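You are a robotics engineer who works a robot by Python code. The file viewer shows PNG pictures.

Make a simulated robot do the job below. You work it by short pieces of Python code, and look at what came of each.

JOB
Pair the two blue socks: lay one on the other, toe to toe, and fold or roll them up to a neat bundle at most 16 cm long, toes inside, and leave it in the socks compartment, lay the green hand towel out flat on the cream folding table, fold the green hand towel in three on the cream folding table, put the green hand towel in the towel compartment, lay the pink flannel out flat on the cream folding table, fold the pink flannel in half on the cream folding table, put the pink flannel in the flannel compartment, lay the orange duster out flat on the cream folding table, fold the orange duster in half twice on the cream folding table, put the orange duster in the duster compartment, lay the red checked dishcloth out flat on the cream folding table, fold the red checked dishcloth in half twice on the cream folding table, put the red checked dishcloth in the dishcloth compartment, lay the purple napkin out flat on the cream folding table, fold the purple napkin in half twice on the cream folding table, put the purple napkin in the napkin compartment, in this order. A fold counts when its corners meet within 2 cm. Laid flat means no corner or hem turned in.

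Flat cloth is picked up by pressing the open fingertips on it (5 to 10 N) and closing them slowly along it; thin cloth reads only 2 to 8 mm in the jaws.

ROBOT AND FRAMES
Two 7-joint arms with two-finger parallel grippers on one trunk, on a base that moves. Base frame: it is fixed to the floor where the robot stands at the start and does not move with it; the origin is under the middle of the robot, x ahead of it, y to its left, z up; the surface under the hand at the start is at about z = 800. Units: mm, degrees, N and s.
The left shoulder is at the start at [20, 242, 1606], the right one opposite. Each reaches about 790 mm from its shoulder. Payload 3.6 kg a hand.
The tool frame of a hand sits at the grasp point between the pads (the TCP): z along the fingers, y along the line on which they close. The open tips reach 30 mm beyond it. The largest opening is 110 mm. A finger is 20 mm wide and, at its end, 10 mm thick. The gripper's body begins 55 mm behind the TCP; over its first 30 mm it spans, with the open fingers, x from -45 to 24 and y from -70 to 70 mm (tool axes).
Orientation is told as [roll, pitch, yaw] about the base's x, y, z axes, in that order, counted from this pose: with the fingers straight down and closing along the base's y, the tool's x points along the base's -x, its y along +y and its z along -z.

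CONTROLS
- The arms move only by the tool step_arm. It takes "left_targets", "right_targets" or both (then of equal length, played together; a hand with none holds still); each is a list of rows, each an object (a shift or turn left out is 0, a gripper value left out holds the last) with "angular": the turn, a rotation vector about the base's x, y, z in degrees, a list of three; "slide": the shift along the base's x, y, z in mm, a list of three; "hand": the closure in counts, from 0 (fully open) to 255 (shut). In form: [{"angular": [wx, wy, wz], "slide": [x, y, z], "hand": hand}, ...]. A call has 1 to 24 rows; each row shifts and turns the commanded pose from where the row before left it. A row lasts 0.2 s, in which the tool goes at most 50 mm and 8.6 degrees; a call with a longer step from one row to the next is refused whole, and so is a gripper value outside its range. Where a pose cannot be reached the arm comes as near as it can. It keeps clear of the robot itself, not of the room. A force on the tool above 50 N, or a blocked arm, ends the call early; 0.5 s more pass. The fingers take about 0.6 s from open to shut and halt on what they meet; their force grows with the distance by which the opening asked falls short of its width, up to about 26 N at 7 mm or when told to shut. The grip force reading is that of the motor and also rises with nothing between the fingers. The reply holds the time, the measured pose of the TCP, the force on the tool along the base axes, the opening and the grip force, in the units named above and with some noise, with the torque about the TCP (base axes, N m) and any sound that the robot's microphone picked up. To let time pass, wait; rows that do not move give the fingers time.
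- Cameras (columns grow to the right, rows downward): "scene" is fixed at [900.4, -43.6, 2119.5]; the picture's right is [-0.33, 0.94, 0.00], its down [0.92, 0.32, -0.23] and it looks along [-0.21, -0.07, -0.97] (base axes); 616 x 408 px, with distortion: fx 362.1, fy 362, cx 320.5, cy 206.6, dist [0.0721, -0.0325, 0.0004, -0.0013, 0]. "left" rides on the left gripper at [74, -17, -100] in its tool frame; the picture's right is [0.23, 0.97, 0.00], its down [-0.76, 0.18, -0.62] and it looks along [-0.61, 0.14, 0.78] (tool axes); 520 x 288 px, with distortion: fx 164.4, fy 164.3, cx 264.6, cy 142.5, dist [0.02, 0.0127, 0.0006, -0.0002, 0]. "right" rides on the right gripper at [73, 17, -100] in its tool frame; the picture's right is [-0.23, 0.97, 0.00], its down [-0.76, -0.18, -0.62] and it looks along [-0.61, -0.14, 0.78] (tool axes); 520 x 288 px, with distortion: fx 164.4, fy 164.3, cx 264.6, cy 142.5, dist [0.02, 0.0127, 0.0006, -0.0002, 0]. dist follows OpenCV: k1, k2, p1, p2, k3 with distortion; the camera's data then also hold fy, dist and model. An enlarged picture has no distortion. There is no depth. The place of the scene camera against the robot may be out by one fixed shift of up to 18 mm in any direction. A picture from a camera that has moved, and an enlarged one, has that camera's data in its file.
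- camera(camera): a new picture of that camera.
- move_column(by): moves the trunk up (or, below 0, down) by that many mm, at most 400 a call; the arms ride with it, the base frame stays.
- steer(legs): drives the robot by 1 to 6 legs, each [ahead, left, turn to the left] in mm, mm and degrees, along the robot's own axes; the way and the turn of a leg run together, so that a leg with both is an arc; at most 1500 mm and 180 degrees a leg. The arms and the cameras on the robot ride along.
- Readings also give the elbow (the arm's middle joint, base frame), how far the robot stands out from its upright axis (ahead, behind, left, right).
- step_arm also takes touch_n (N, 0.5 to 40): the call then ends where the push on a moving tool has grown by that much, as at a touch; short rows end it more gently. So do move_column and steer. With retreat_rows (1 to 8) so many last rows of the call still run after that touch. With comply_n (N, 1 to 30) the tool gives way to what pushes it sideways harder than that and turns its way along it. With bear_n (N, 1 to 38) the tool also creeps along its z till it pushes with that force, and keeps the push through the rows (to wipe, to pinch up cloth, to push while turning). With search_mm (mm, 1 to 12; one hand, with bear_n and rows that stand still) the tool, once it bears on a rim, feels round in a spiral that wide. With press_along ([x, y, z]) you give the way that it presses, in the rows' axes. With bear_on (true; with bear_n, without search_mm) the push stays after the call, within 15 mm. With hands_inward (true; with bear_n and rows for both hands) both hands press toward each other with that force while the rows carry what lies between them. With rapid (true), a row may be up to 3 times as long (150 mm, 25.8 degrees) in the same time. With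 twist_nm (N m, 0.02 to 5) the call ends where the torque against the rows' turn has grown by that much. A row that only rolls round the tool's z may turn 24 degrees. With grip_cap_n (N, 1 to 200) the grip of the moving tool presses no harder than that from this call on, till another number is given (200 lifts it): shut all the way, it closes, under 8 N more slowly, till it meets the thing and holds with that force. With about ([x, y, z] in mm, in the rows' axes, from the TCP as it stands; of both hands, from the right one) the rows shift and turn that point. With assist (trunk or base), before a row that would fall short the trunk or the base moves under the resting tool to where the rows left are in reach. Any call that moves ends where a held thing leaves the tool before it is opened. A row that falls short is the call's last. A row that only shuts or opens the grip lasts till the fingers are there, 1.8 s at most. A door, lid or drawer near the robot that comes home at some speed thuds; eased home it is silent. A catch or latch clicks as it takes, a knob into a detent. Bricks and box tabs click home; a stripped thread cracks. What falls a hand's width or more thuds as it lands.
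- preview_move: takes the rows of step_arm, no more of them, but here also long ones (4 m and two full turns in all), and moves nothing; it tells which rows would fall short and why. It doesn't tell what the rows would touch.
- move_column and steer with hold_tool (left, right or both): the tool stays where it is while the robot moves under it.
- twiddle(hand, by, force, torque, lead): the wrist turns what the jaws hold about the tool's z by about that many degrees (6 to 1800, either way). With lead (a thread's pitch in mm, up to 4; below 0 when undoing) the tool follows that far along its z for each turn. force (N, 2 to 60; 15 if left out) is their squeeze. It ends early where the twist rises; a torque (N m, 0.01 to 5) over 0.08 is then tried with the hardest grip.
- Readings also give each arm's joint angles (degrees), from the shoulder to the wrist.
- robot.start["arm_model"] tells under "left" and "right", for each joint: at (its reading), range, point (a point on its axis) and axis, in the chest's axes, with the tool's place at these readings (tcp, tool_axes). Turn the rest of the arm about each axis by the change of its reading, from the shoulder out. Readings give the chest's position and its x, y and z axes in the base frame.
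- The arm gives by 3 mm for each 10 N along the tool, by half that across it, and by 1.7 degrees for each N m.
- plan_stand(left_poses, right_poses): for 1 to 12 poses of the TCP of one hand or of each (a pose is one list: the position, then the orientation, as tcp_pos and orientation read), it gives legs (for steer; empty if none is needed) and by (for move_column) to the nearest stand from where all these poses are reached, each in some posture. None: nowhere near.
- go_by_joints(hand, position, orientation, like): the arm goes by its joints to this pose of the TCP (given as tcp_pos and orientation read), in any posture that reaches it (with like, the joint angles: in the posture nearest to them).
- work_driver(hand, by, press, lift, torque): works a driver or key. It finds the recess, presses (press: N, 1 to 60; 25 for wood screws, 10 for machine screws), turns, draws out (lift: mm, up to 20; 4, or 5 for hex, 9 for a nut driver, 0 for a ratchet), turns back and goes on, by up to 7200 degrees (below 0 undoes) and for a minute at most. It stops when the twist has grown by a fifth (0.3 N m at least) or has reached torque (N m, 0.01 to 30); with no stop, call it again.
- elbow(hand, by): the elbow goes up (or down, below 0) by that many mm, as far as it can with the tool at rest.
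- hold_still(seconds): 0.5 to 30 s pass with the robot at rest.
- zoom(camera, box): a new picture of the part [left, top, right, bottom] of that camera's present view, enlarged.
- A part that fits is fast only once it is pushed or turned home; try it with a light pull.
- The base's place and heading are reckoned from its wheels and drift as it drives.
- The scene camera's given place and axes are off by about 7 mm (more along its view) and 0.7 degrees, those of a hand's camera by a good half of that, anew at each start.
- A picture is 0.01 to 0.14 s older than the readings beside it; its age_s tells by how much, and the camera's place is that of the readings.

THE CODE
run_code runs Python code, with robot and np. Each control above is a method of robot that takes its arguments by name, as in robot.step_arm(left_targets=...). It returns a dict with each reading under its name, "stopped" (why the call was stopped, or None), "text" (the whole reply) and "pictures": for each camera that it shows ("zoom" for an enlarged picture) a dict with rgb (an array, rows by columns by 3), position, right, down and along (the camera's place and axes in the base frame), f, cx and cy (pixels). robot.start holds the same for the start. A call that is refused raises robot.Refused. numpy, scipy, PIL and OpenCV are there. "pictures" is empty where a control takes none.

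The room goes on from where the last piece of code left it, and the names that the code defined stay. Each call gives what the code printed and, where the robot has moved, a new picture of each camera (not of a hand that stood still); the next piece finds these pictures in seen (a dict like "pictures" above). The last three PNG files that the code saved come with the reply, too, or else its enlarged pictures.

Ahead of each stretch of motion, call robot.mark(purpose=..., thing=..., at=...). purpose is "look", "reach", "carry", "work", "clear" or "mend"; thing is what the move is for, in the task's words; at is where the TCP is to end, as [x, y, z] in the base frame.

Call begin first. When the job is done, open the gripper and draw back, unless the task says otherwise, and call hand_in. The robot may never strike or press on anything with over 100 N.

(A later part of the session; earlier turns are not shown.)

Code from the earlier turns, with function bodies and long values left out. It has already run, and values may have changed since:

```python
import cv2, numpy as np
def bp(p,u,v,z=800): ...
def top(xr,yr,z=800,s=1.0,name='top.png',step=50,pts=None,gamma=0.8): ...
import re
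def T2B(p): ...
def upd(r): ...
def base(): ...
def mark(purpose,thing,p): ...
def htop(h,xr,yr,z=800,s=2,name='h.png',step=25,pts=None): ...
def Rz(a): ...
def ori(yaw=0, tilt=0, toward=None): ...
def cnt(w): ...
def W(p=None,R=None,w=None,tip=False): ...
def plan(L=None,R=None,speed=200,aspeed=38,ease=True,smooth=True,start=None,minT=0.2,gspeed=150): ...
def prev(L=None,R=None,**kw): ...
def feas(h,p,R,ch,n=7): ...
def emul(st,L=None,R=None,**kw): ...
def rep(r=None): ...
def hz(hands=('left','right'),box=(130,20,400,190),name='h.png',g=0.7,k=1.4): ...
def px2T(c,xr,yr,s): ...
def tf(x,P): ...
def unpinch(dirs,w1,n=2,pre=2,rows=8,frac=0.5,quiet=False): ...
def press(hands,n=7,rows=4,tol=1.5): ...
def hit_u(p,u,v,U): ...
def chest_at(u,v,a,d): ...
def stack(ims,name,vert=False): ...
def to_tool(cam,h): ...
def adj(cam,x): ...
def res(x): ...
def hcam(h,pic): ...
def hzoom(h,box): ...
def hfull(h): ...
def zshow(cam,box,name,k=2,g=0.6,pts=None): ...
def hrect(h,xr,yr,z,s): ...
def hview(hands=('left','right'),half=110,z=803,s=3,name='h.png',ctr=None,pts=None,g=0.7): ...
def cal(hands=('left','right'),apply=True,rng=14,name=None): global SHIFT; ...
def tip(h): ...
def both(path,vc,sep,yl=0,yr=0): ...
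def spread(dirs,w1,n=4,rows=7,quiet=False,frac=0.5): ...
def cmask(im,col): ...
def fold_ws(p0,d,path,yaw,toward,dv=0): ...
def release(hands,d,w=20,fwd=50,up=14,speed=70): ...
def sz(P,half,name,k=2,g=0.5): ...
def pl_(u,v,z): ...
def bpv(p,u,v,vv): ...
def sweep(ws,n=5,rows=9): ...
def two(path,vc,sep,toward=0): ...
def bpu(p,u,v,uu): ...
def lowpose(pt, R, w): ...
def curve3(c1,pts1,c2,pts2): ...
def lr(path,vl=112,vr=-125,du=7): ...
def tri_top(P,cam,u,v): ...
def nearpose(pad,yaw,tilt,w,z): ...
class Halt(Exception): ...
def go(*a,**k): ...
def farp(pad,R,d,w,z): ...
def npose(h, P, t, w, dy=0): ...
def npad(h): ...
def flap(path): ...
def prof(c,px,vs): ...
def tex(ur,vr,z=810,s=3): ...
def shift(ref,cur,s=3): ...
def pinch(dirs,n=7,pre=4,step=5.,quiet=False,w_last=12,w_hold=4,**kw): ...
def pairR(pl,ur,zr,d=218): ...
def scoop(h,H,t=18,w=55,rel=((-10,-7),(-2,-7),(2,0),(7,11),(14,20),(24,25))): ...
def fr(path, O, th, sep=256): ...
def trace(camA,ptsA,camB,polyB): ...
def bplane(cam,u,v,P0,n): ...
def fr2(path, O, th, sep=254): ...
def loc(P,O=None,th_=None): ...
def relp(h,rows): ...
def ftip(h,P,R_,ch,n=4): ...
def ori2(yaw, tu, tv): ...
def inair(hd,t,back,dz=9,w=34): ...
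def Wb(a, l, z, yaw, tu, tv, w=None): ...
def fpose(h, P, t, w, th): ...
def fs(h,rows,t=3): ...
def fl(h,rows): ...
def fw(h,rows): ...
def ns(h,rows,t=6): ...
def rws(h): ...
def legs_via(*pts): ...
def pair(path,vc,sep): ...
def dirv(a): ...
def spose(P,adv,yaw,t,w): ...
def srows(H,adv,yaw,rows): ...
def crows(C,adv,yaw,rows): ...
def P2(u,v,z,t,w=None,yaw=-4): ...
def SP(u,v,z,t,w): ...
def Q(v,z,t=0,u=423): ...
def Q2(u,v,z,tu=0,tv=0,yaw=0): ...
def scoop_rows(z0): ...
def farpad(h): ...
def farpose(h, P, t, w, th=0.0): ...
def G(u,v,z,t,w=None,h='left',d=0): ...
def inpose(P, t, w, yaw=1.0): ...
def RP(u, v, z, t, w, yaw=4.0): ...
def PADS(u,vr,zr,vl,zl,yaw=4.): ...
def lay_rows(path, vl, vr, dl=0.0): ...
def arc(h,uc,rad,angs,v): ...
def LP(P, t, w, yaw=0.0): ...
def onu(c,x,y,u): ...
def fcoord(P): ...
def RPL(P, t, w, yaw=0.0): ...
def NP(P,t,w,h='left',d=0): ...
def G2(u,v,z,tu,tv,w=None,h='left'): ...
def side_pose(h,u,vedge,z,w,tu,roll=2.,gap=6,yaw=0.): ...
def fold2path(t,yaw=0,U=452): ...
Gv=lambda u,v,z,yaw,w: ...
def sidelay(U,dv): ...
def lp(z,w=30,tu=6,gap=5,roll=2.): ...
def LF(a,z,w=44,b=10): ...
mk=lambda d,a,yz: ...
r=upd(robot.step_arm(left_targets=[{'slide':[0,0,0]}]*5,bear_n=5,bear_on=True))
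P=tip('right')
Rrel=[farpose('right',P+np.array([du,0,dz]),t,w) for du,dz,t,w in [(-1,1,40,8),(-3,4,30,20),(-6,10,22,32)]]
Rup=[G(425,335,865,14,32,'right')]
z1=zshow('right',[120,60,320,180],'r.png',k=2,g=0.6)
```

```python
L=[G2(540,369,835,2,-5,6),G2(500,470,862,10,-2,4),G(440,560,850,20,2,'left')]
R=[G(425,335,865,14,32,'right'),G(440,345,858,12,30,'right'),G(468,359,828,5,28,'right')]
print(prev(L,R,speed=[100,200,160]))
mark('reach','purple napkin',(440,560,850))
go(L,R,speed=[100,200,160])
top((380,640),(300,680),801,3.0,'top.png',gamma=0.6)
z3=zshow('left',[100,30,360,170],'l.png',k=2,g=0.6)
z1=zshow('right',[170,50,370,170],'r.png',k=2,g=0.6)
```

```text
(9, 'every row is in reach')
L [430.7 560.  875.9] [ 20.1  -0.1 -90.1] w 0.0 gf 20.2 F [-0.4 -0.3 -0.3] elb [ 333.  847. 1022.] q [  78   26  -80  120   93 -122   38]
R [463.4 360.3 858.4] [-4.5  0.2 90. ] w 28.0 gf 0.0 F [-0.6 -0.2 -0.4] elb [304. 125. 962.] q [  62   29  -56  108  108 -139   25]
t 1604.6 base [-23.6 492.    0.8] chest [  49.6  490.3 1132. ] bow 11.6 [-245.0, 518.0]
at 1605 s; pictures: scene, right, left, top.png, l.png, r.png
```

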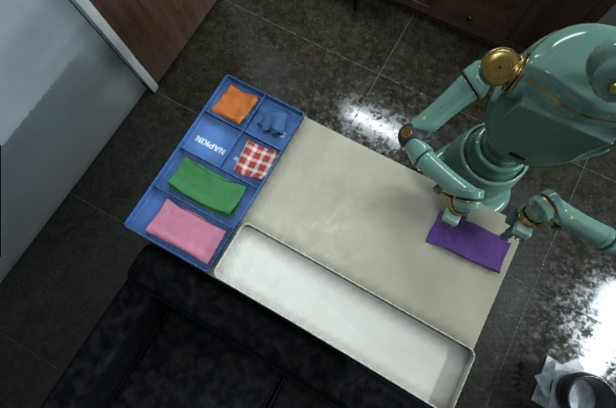

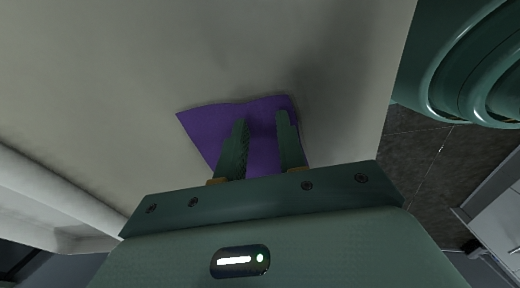

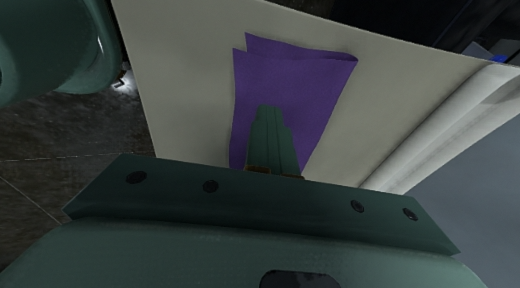

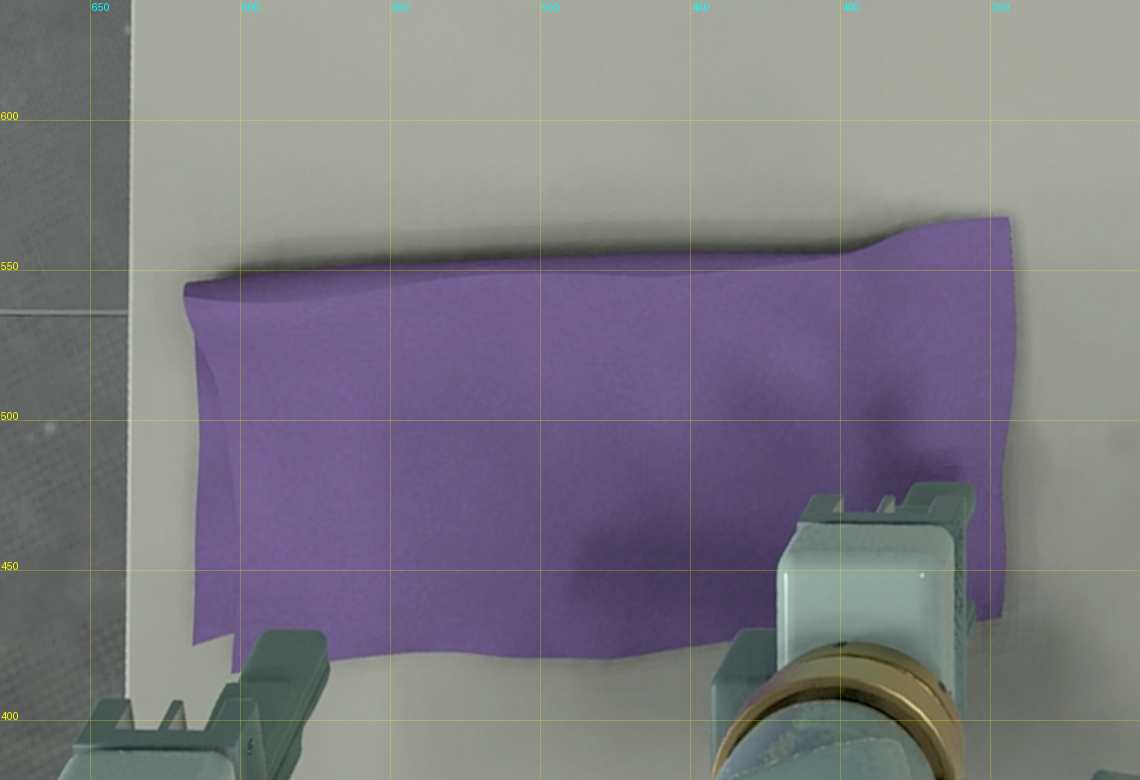

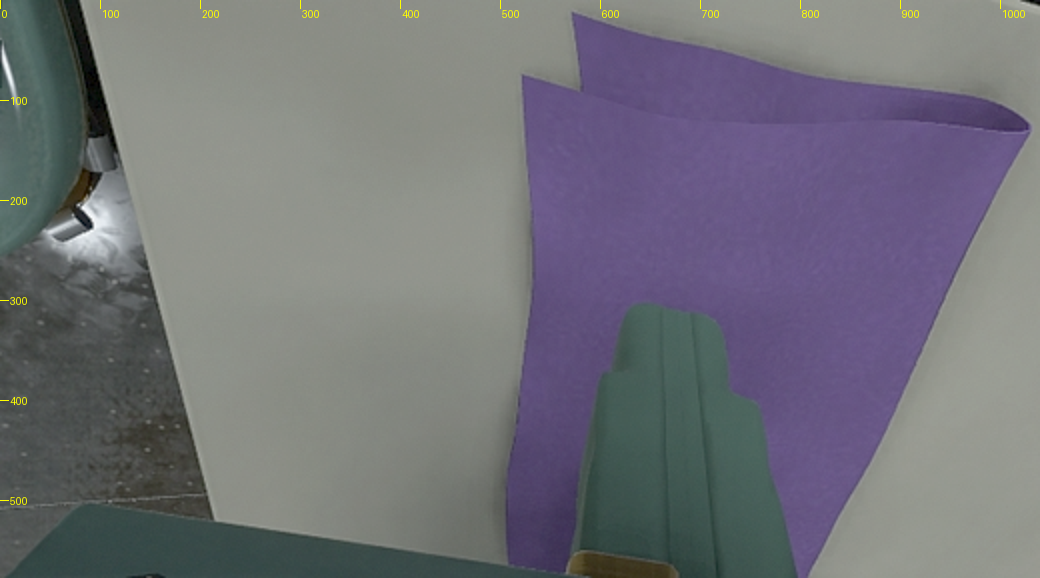

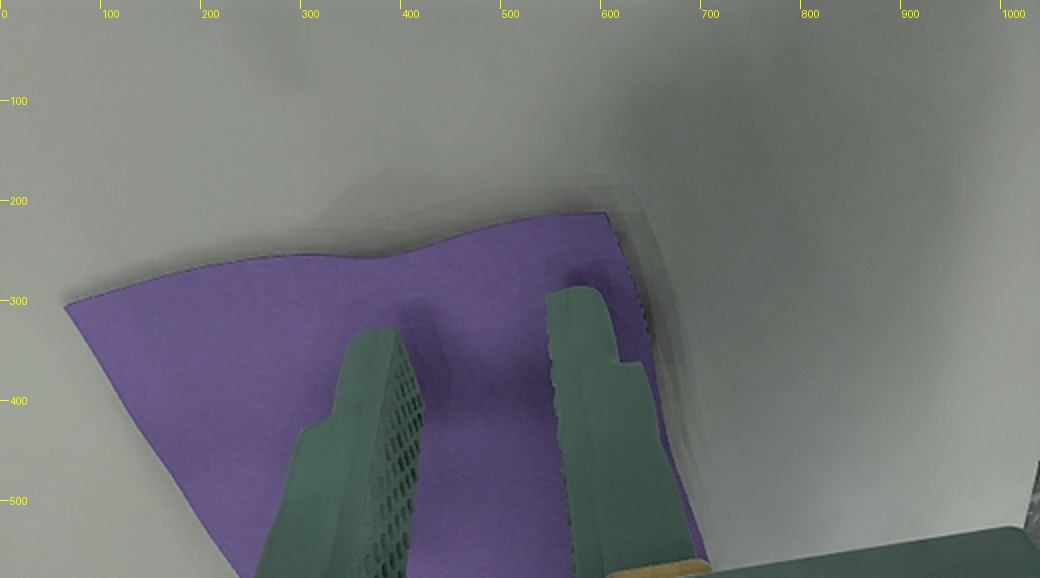

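```python
mark('work','purple napkin',(468,358,803))
go([G(435,556,815,20,None,'left')],[G(468,358,807,2,None,'right')],speed=60,quiet=True)
r=upd(robot.step_arm(right_targets=[{'slide':[0,0,0]}]*5,bear_n=7,bear_on=True))
go([G(435,556,808,20,None,'left')],None,speed=40,quiet=True)
press(['left'],3,rows=4);rep()
print(tip('left'),tip('right'))
z3=zshow('left',[160,0,380,130],'l.png',k=2,g=0.6)
z1=zshow('right',[170,50,370,170],'r.png',k=2,g=0.6)
top((380,640),(300,680),801,3.0,'top.png',gamma=0.6);
```

```text
L [426.6 554.4 834.3] [ 20.    0.  -90.2] w 0.0 gf 20.8 F [-0.1 -0.4  0.5] elb [322. 844. 991.] q [  73   25  -82  117   84 -118   35]
R [468.9 354.9 832.5] [-2.  -0.2 90. ] w 27.9 gf 0.2 F [-0.5 -0.3  6.9] elb [298. 132. 950.] q [  60   27  -54  103  105 -136   20]
t 1608.6 base [-23.6 492.    0.8] chest [  49.1  490.2 1132.1] bow 11.6 [-245.0, 518.0]
[436.8 554.4 806.1] [469.9 355.  802.5]
at 1609 s; pictures: scene, right, left, l.png, r.png, top.png
```

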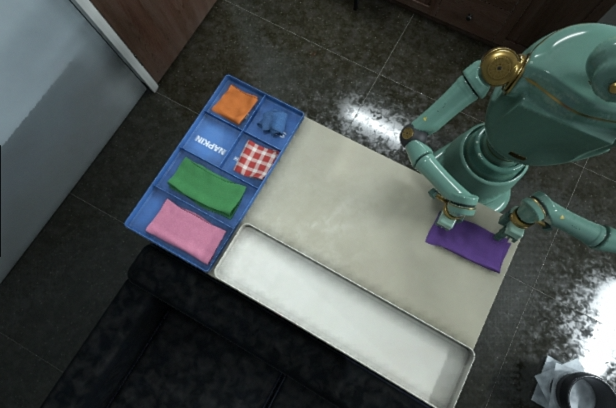

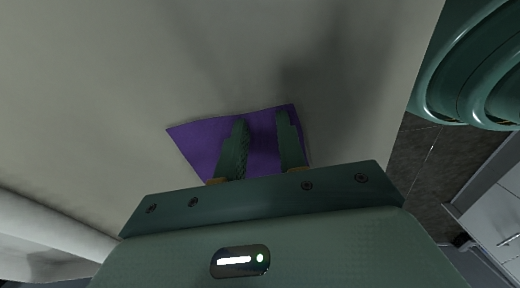

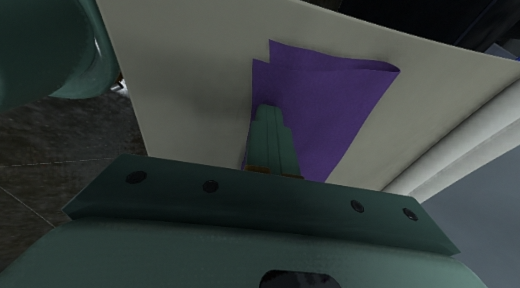

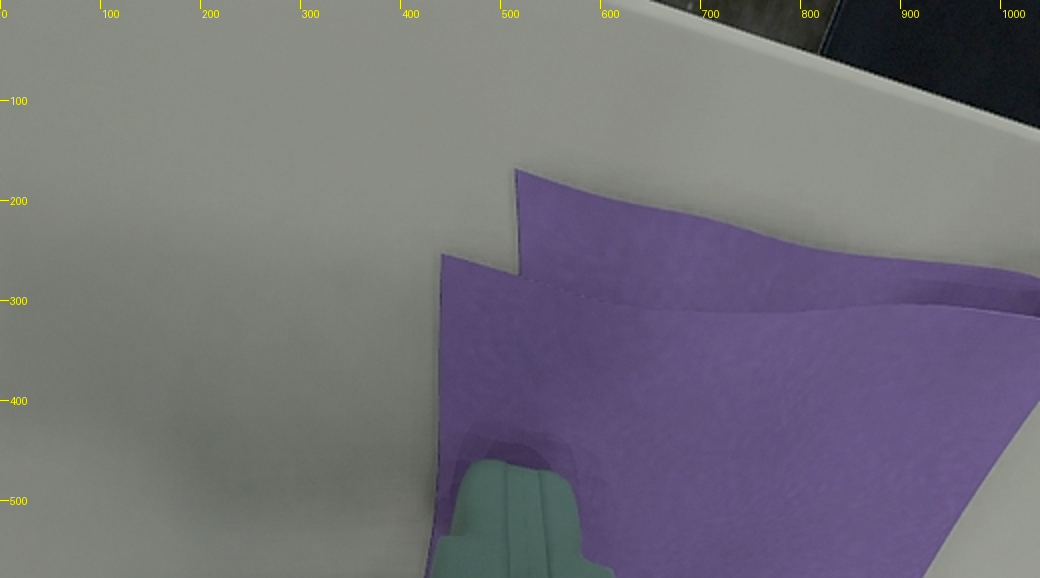

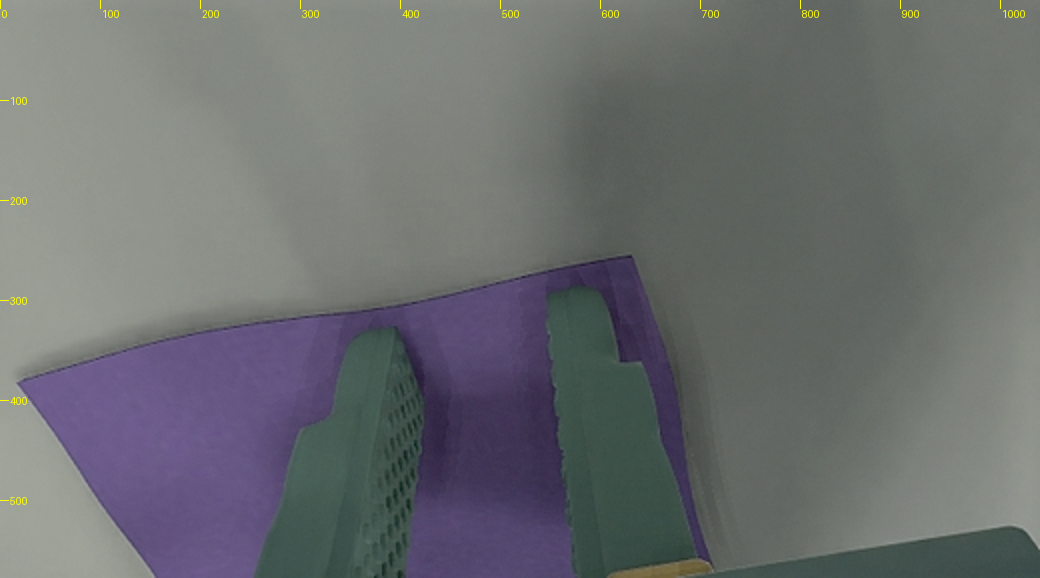

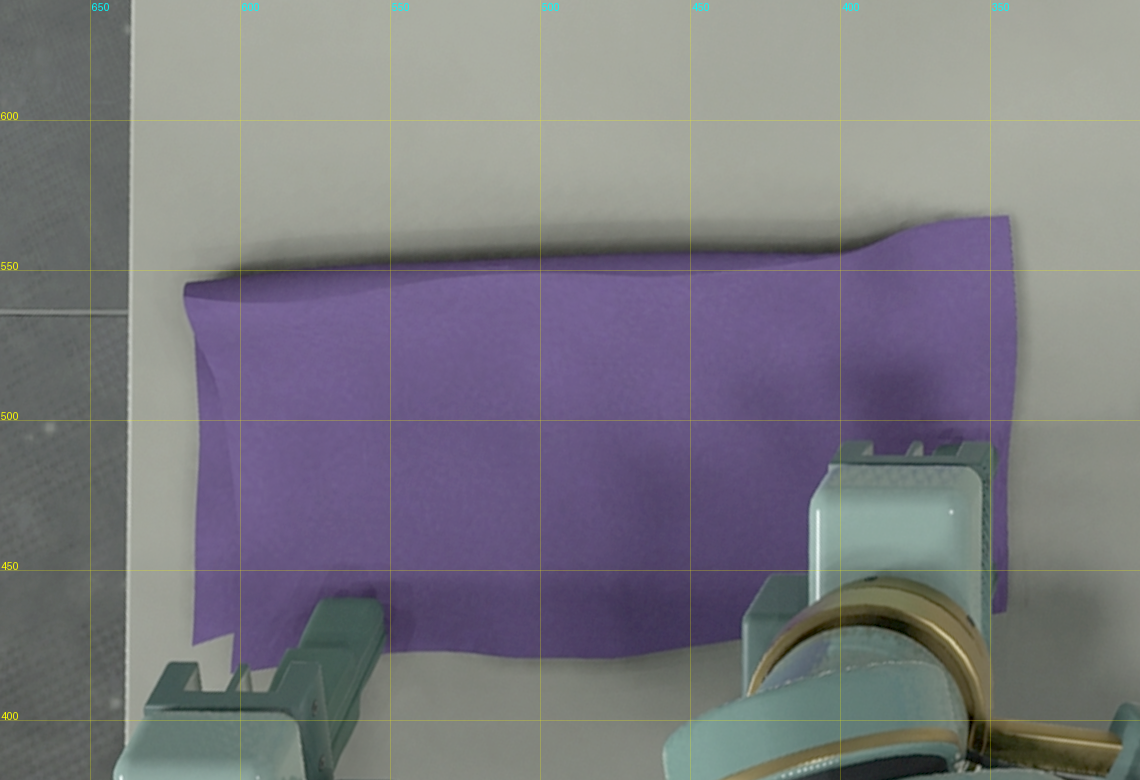

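```python
mark('work','purple napkin',(441,566,804))
s=[float(x) for x in T2B(np.array([4.,11,0])/5)]
r=upd(robot.step_arm(left_targets=[{'slide':[0,0,0]}]*4+[{'slide':s}]*5,bear_n=3));rep(r)
print(tip('left'),tip('right'))
z3=zshow('left',[160,0,380,130],'l.png',k=2,g=0.6)
z1=zshow('right',[170,50,370,170],'r.png',k=2,g=0.6)
top((380,640),(300,680),801,3.0,'top.png',gamma=0.6);
```

```text
L [430.2 566.9 832.7] [ 20.2  -0.1 -90.2] w 0.0 gf 21.4 F [-0.4 -0.9  2.5] elb [322. 853. 990.] q [  72   27  -82  117   83 -117   33]
R [468.8 354.9 832.6] [-2.  -0.2 90. ] w 28.1 gf 0.2 F [-1.1 -0.9  5.9] elb [298. 131. 947.] q [  60   27  -54  103  105 -136   20]
t 1610.7 base [-23.6 491.9   0.8] chest [  48.9  490.2 1132.1] bow 11.6 [-245.0, 518.0]
[440.5 566.8 804.5] [469.8 355.  802.6]
at 1611 s; pictures: scene, left, l.png, r.png, top.png
```

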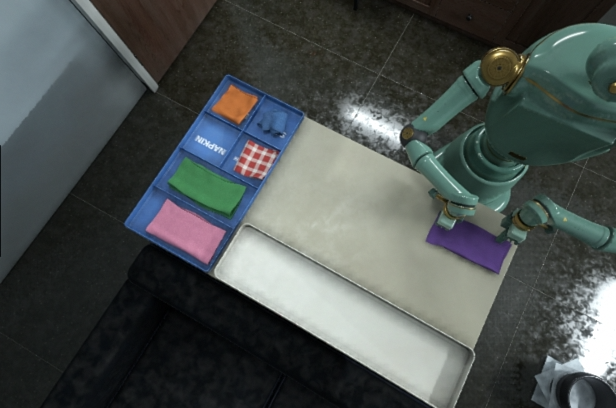

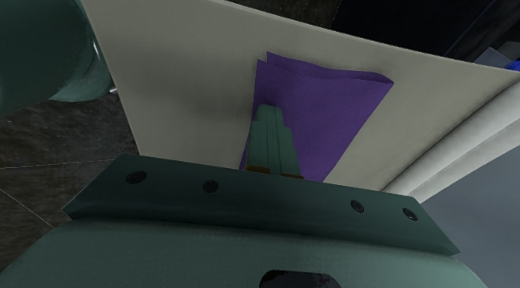

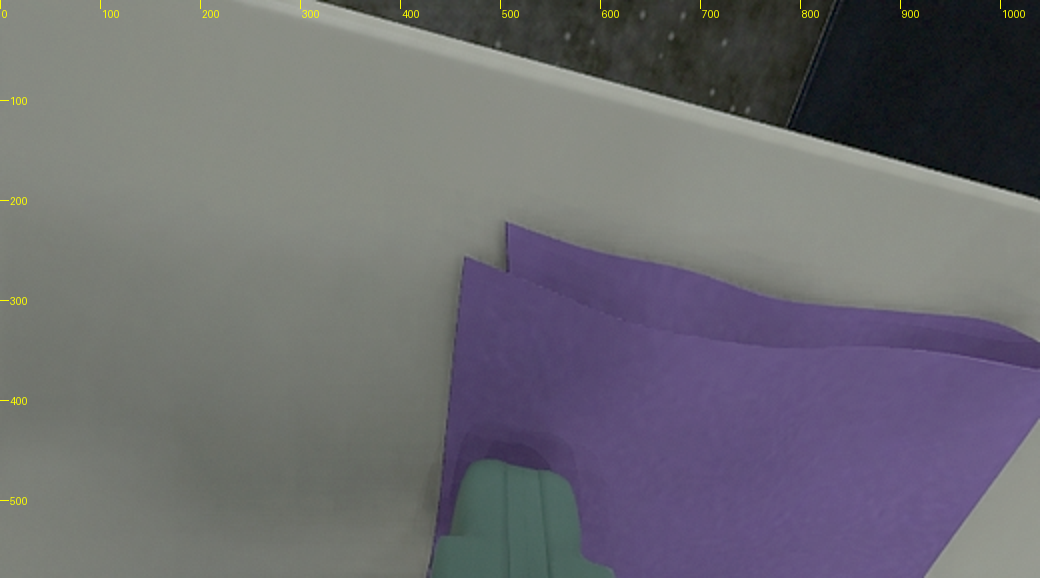

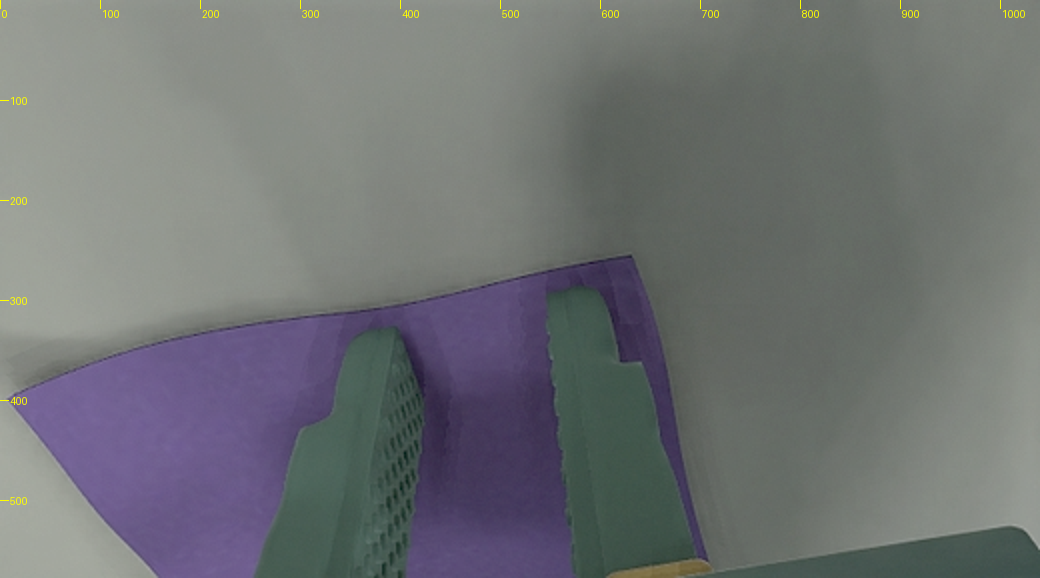

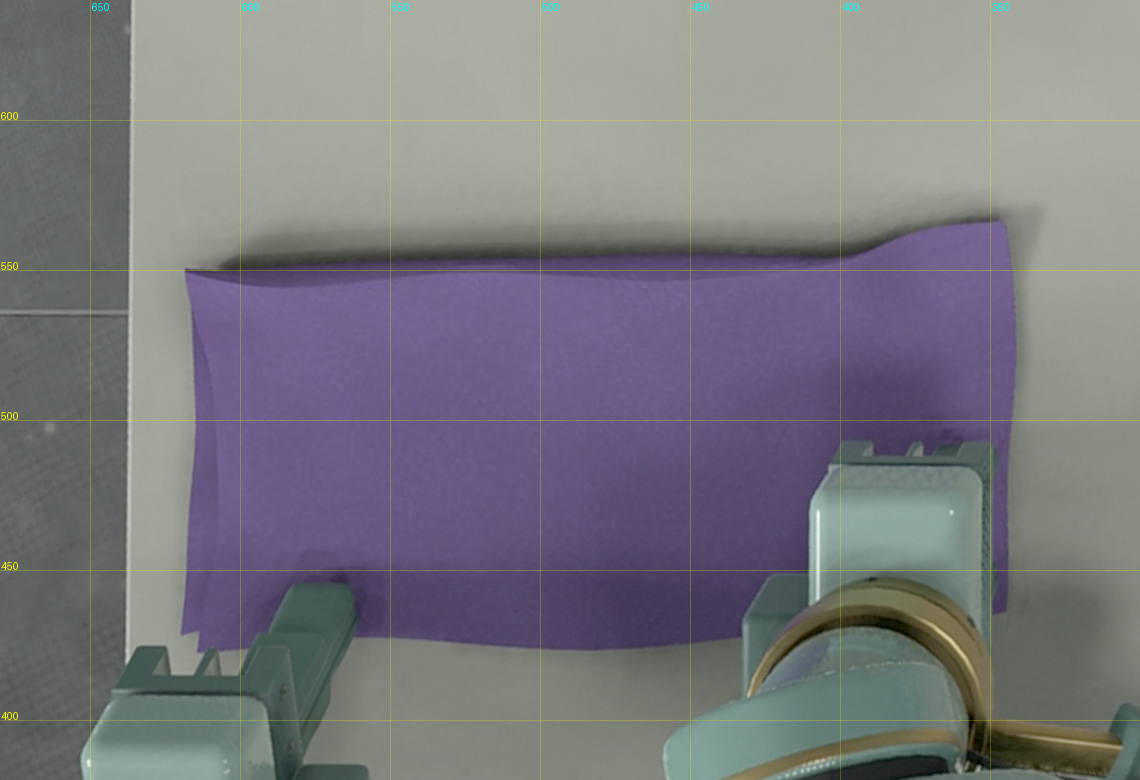

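```python
mark('work','purple napkin',(442,572,804))
s=[float(x) for x in T2B(np.array([1.5,5,0])/3)]
r=upd(robot.step_arm(left_targets=[{'slide':s}]*3,bear_n=3));rep(r)
print(tip('left'),tip('right'))
z3=zshow('left',[160,0,380,130],'l.png',k=2,g=0.6)
top((380,640),(300,680),801,3.0,'top.png',gamma=0.6);
```

```text
L [433.2 570.9 832.9] [ 20.2  -0.2 -90.2] w 0.0 gf 19.9 F [-0.2 -1.8  4. ] elb [316. 856. 991.] q [  72   28  -81  118   83 -116   32]
R [468.6 355.  832.5] [-2.1 -0.3 90. ] w 27.8 gf 0.1 F [-0.3  0.2  9.1] elb [298. 131. 947.] q [  59   27  -54  103  105 -136   20]
t 1611.8 base [-23.6 491.9   0.8] chest [  48.9  490.2 1132.2] bow 11.6 [-245.0, 518.0]
[443.5 570.8 804.7] [469.7 355.1 802.5]
at 1612 s; pictures: scene, left, l.png, top.png
```

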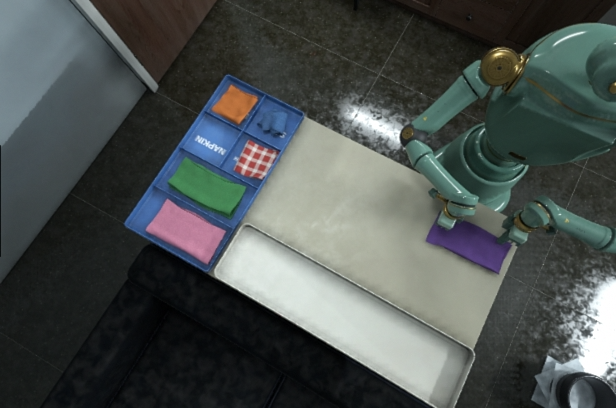

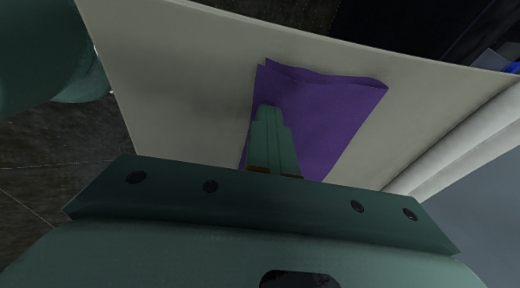

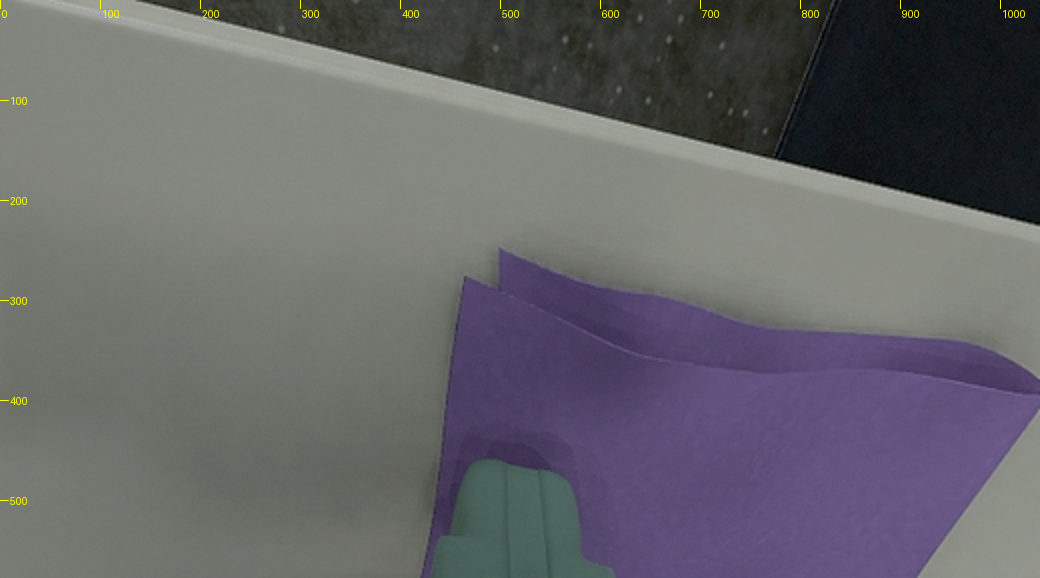

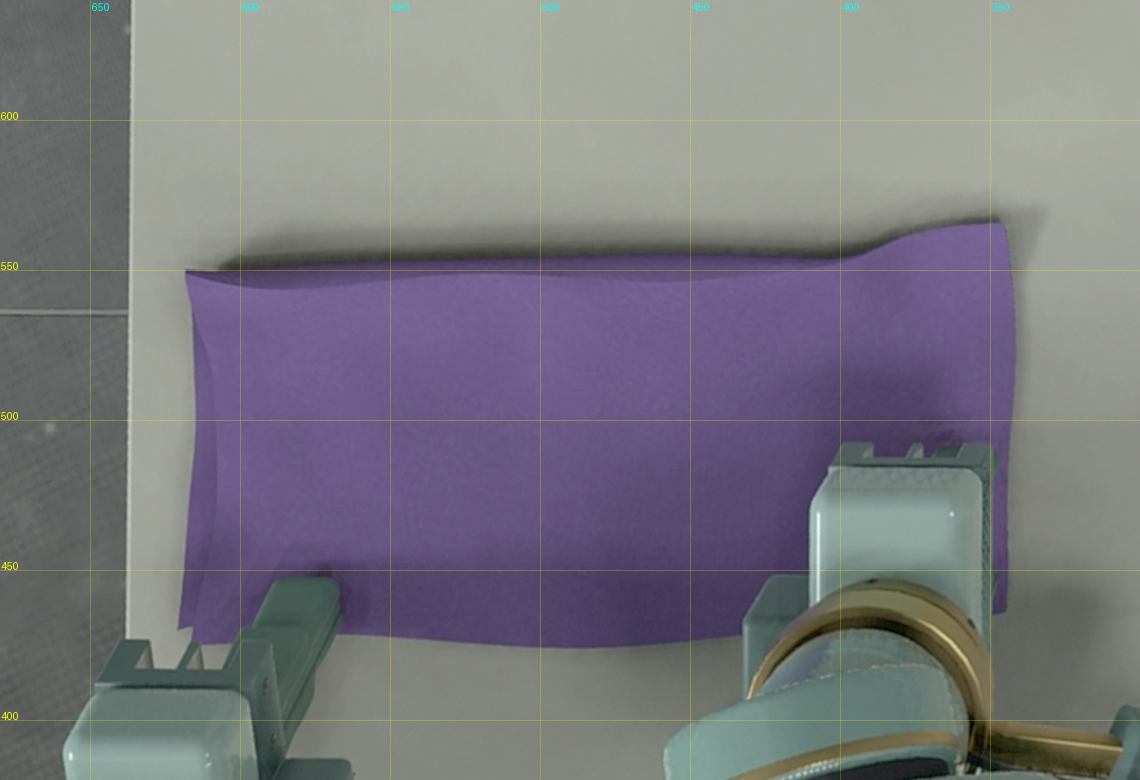

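```python
import linecache
keys=[k for k in linecache.cache if k.startswith('code')]
keys=sorted(keys,key=lambda k:int(re.sub(r'\D','',k) or 0))
print(len(keys),keys[-3:])
hit=[k for k in keys if any('LP(' in l for l in linecache.getlines(k))]
print(hit)
```

```text
747 ['code744', 'code745', 'code746']
['code576', 'code577', 'code580', 'code581', 'code640', 'code641', 'code644', 'code647', 'code648', 'code668', 'code676', 'code746']
at 1612 s; pictures: none, as the robot has not moved
```

```python
pl=tip('left');pr=tip('right')
L=[W(pl+[-2,0,14],ori(-90,18,0),2,tip=True),W([462,574,842],ori(-90,8,0),36,tip=True),W([484,575,836],ori(-90,0,0),62,tip=True)]
R=[W(pr+[0,0,16],ori(90,2,0),28,tip=True),W([450,335,858],ori(90,6,0),34,tip=True),W([420,290,900],ori(90,10,0),40,tip=True)]
print(prev(L,R)[1][:300])
mark('reach','purple napkin',L[-1][0])
go(L,R,speed=[70,120,120])
r=upd(robot.hold_still(seconds=1.0))
top((380,640),(300,680),801,3.0,'top.png',gamma=0.6)
cl=zshow('left',[130,0,400,160],'l.png',k=2,g=0.6)
cr=zshow('right',[130,60,330,180],'r.png',k=2,g=0.6)
```

```text
every row is in reach
L [483.2 576.7 865.1] [ -0.2   0.5 -89.8] w 62.2 gf 0.1 F [0.6 0.1 0.6] elb [ 344.  829. 1031.] q [  81   23  -76   94  112 -120   18]
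R [416.  291.8 927.9] [-10.2   0.1  90. ] w 39.8 gf 0.1 F [ 1.6 -0.7 -0.7] elb [ 275.   41. 1016.] q [  69   47  -55  129  120 -138   32]
t 1613.9 base [-23.6 492.    0.8] chest [  49.7  490.8 1132.1] bow 11.6 [-245.0, 518.0]
at 1615 s; pictures: scene, right, left, top.png, l.png, r.png
```

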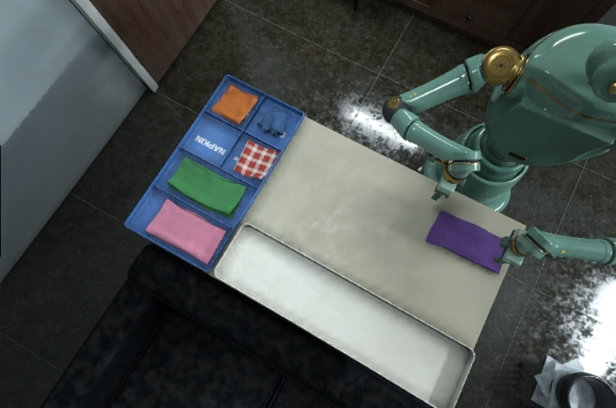

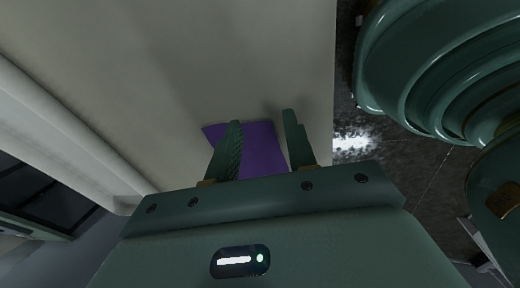

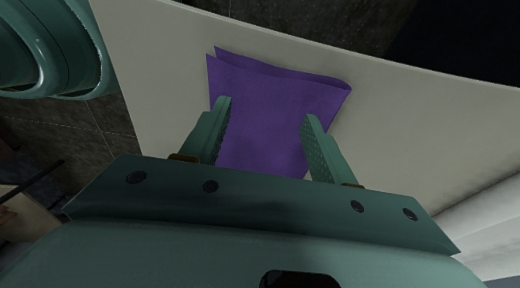

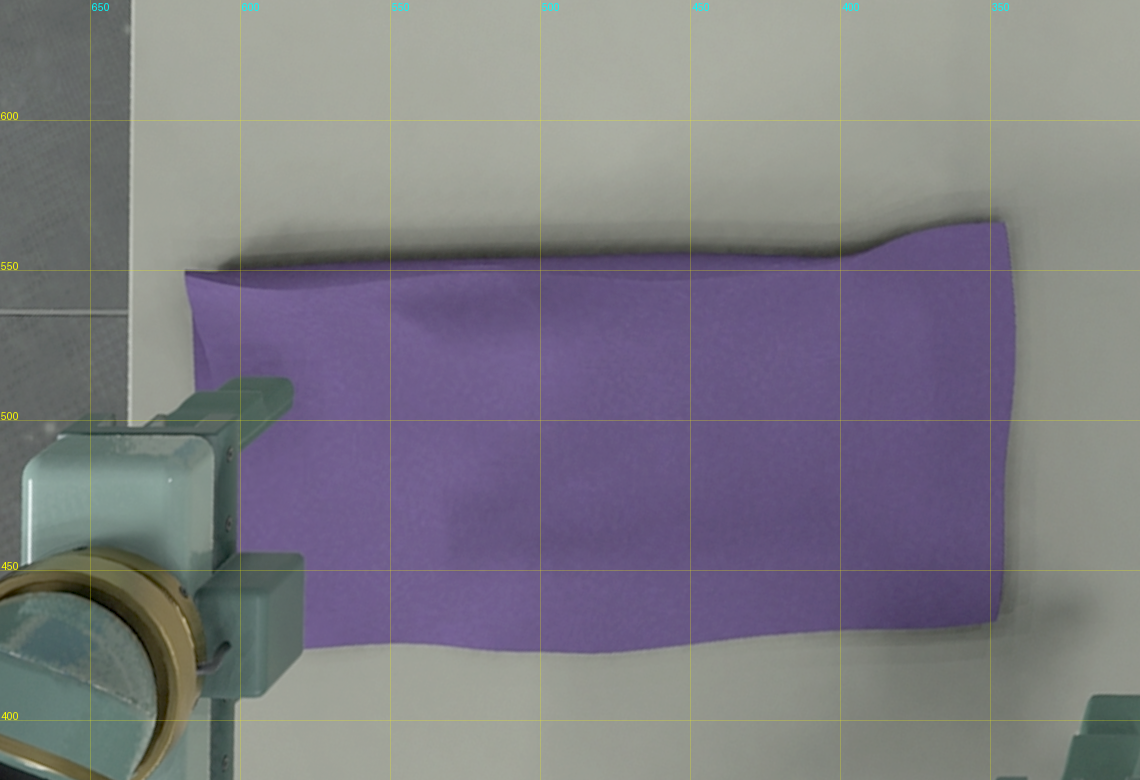

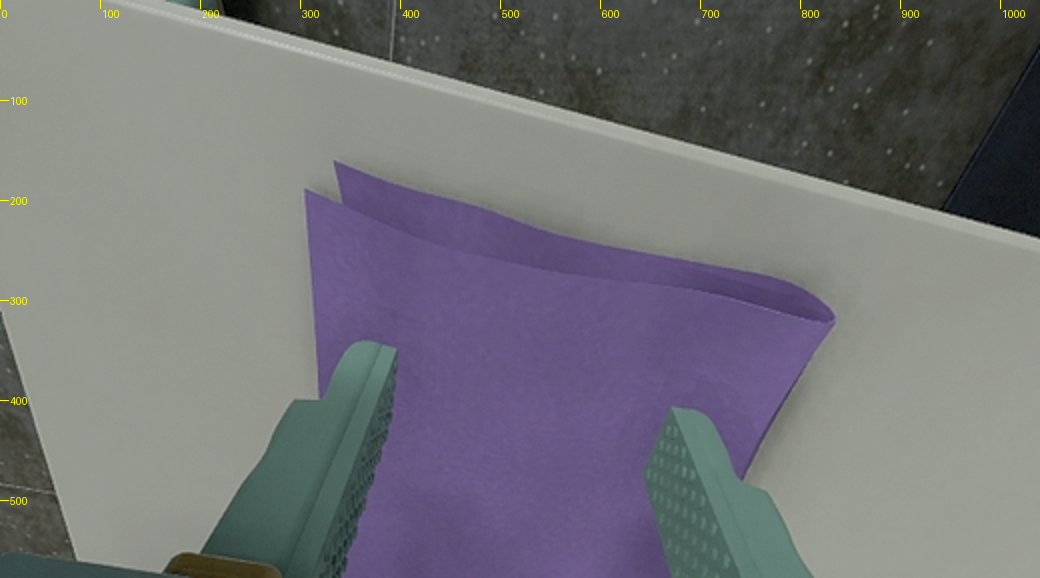

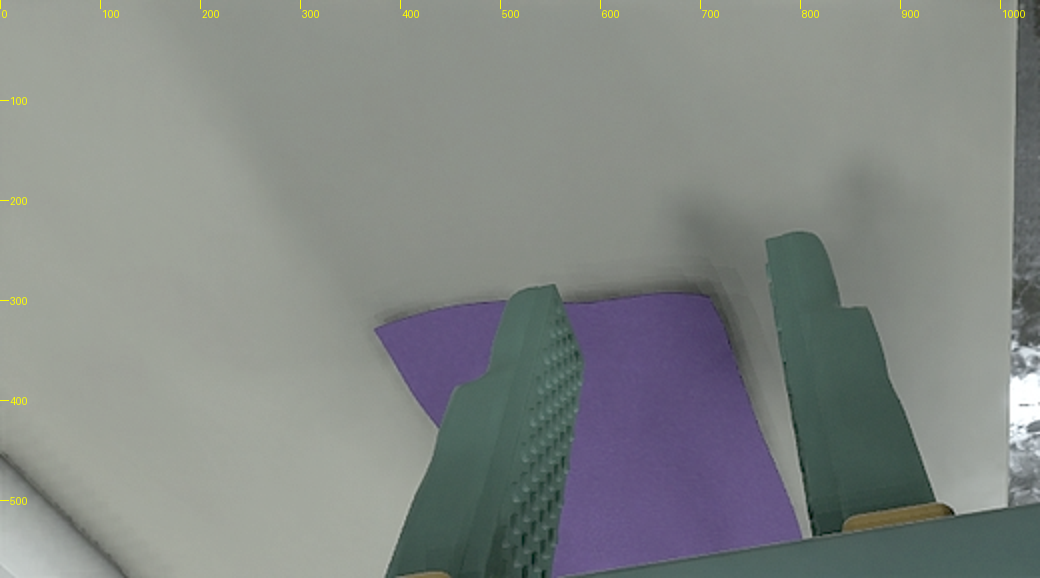

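```python
print('bottom',bp(cl,334,161,802).round(1),'top',bp(cl,305,189,805).round(1),'mid bottom',bp(cl,560,235,802).round(1),'mid top',bp(cl,550,270,805).round(1),'spine',bp(cl,835,320,810).round(1))
e=[bp(cl,*p,801).round(1) for p in [(400,63),(700,150),(1000,228)]];print(e)
edge=e[1][1];ev=bp(cl,550,270,805)[1];sh=edge+24-ev;print(edge,ev,sh)
mark('work','purple napkin',[484,575+sh,833])
go([W([484,575,806],ori(-90,0,0),62,tip=True)],None,speed=70,quiet=True)
r=upd(robot.step_arm(left_targets=[{'slide':[0,0,0]}]*4,bear_n=3.5));rep(r)
print(tip('left'))
```

```text
bottom [428.8 614.3 802. ] top [423.2 607.6 805. ] mid bottom [483.2 610.8 802. ] mid top [482.6 603.1 805. ] spine [555.4 609.  810. ]
[array([441.3, 635.6, 801. ]), array([509.5, 635.2, 801. ]), array([587.8, 636.6, 801. ])]
635.2 603.0644962835261 56.13550371647398
L [484.  575.5 832.3] [ -0.1   0.1 -90. ] w 62.2 gf 0.1 F [-0.5  0.3  2.7] elb [ 343.  826. 1010.] q [  77   22  -76   92  106 -116   14]
R [416.4 291.3 927.6] [-10.1   0.1  90. ] w 39.8 gf 0.0 F [0.1 0.5 0.1] elb [ 277.   35. 1015.] q [  69   47  -55  129  120 -138   32]
t 1617.2 base [-23.6 492.    0.8] chest [  49.3  490.6 1132.2] bow 11.6 [-245.0, 518.0]
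[483.9 575.5 802.3]
at 1617 s; pictures: scene, left
```

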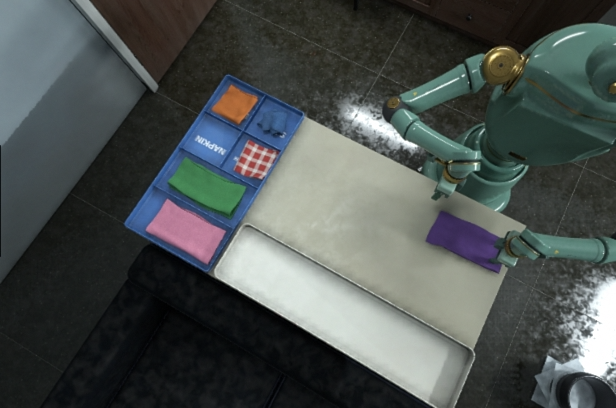

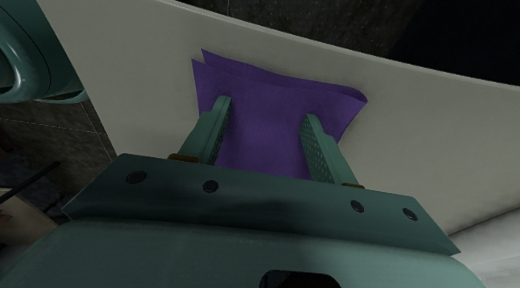

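```python
N=6
sl=[float(x) for x in T2B(np.array([0,52,0])/N)]
r=upd(robot.step_arm(left_targets=[{'slide':sl}]*N,bear_n=3.5));rep(r)
print(tip('left'))
cl=zshow('left',[130,0,400,160],'l.png',k=2,g=0.6)
top((380,640),(320,720),801,2.8,'top.png',gamma=0.6)
for st in [(-150,332,0,480),(-120,332,0,480),(-110,350,0,480)]:
    U=478
    path=[P2(U,675,858,35,50,yaw=0),LP([U,681,803],48,56),LP([U,668,776],50,60),LP([U,640.5,773],50,60),LP([U,638.5,804],50,9),P2(U,615,834,40,None,0),P2(U,578,866,22,None,0),P2(U,538,886,2,None,0),P2(U,503,869,-15,None,0),P2(U,470,845,-30,None,0),P2(U,430,820,-42,None,0),P2(U,390,830,-40,None,0)]
    print(st,emul(st,path))
```

```text
L [484.  626.8 831.6] [ -0.1  -0.2 -90.1] w 62.2 gf 0.1 F [-1.2 -0.8  2.6] elb [ 322.  866. 1013.] q [  76   30  -74   96  107 -115   10]
R [416.4 291.3 927.5] [-10.1   0.1  90. ] w 39.8 gf 0.1 F [ 0.1 -0.1 -0.5] elb [ 277.   35. 1015.] q [  69   47  -55  129  120 -138   32]
t 1619.2 base [-23.6 492.    0.8] chest [  49.4  490.6 1132.1] bow 11.6 [-245.0, 518.0]
[483.9 626.7 801.6]
(-150, 332, 0, 480) left hand would fall short: row 8, 15, 16 (row 8: the arm is stretched; short by 16.0 mm and 2.0 degrees; the last pose is in reac
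(-120, 332, 0, 480) left hand would fall short: row 16 (row 16: joint 2 at its end (1 is at the shoulder); short by 13.0 mm and 0.0 degrees; the last 
(-110, 350, 0, 480) left hand would fall short: row 16 (row 16: joint 2 at its end (1 is at the shoulder); short by 17.0 mm and 1.0 degrees; the last
at 1619 s; pictures: scene, left, l.png, top.png
```

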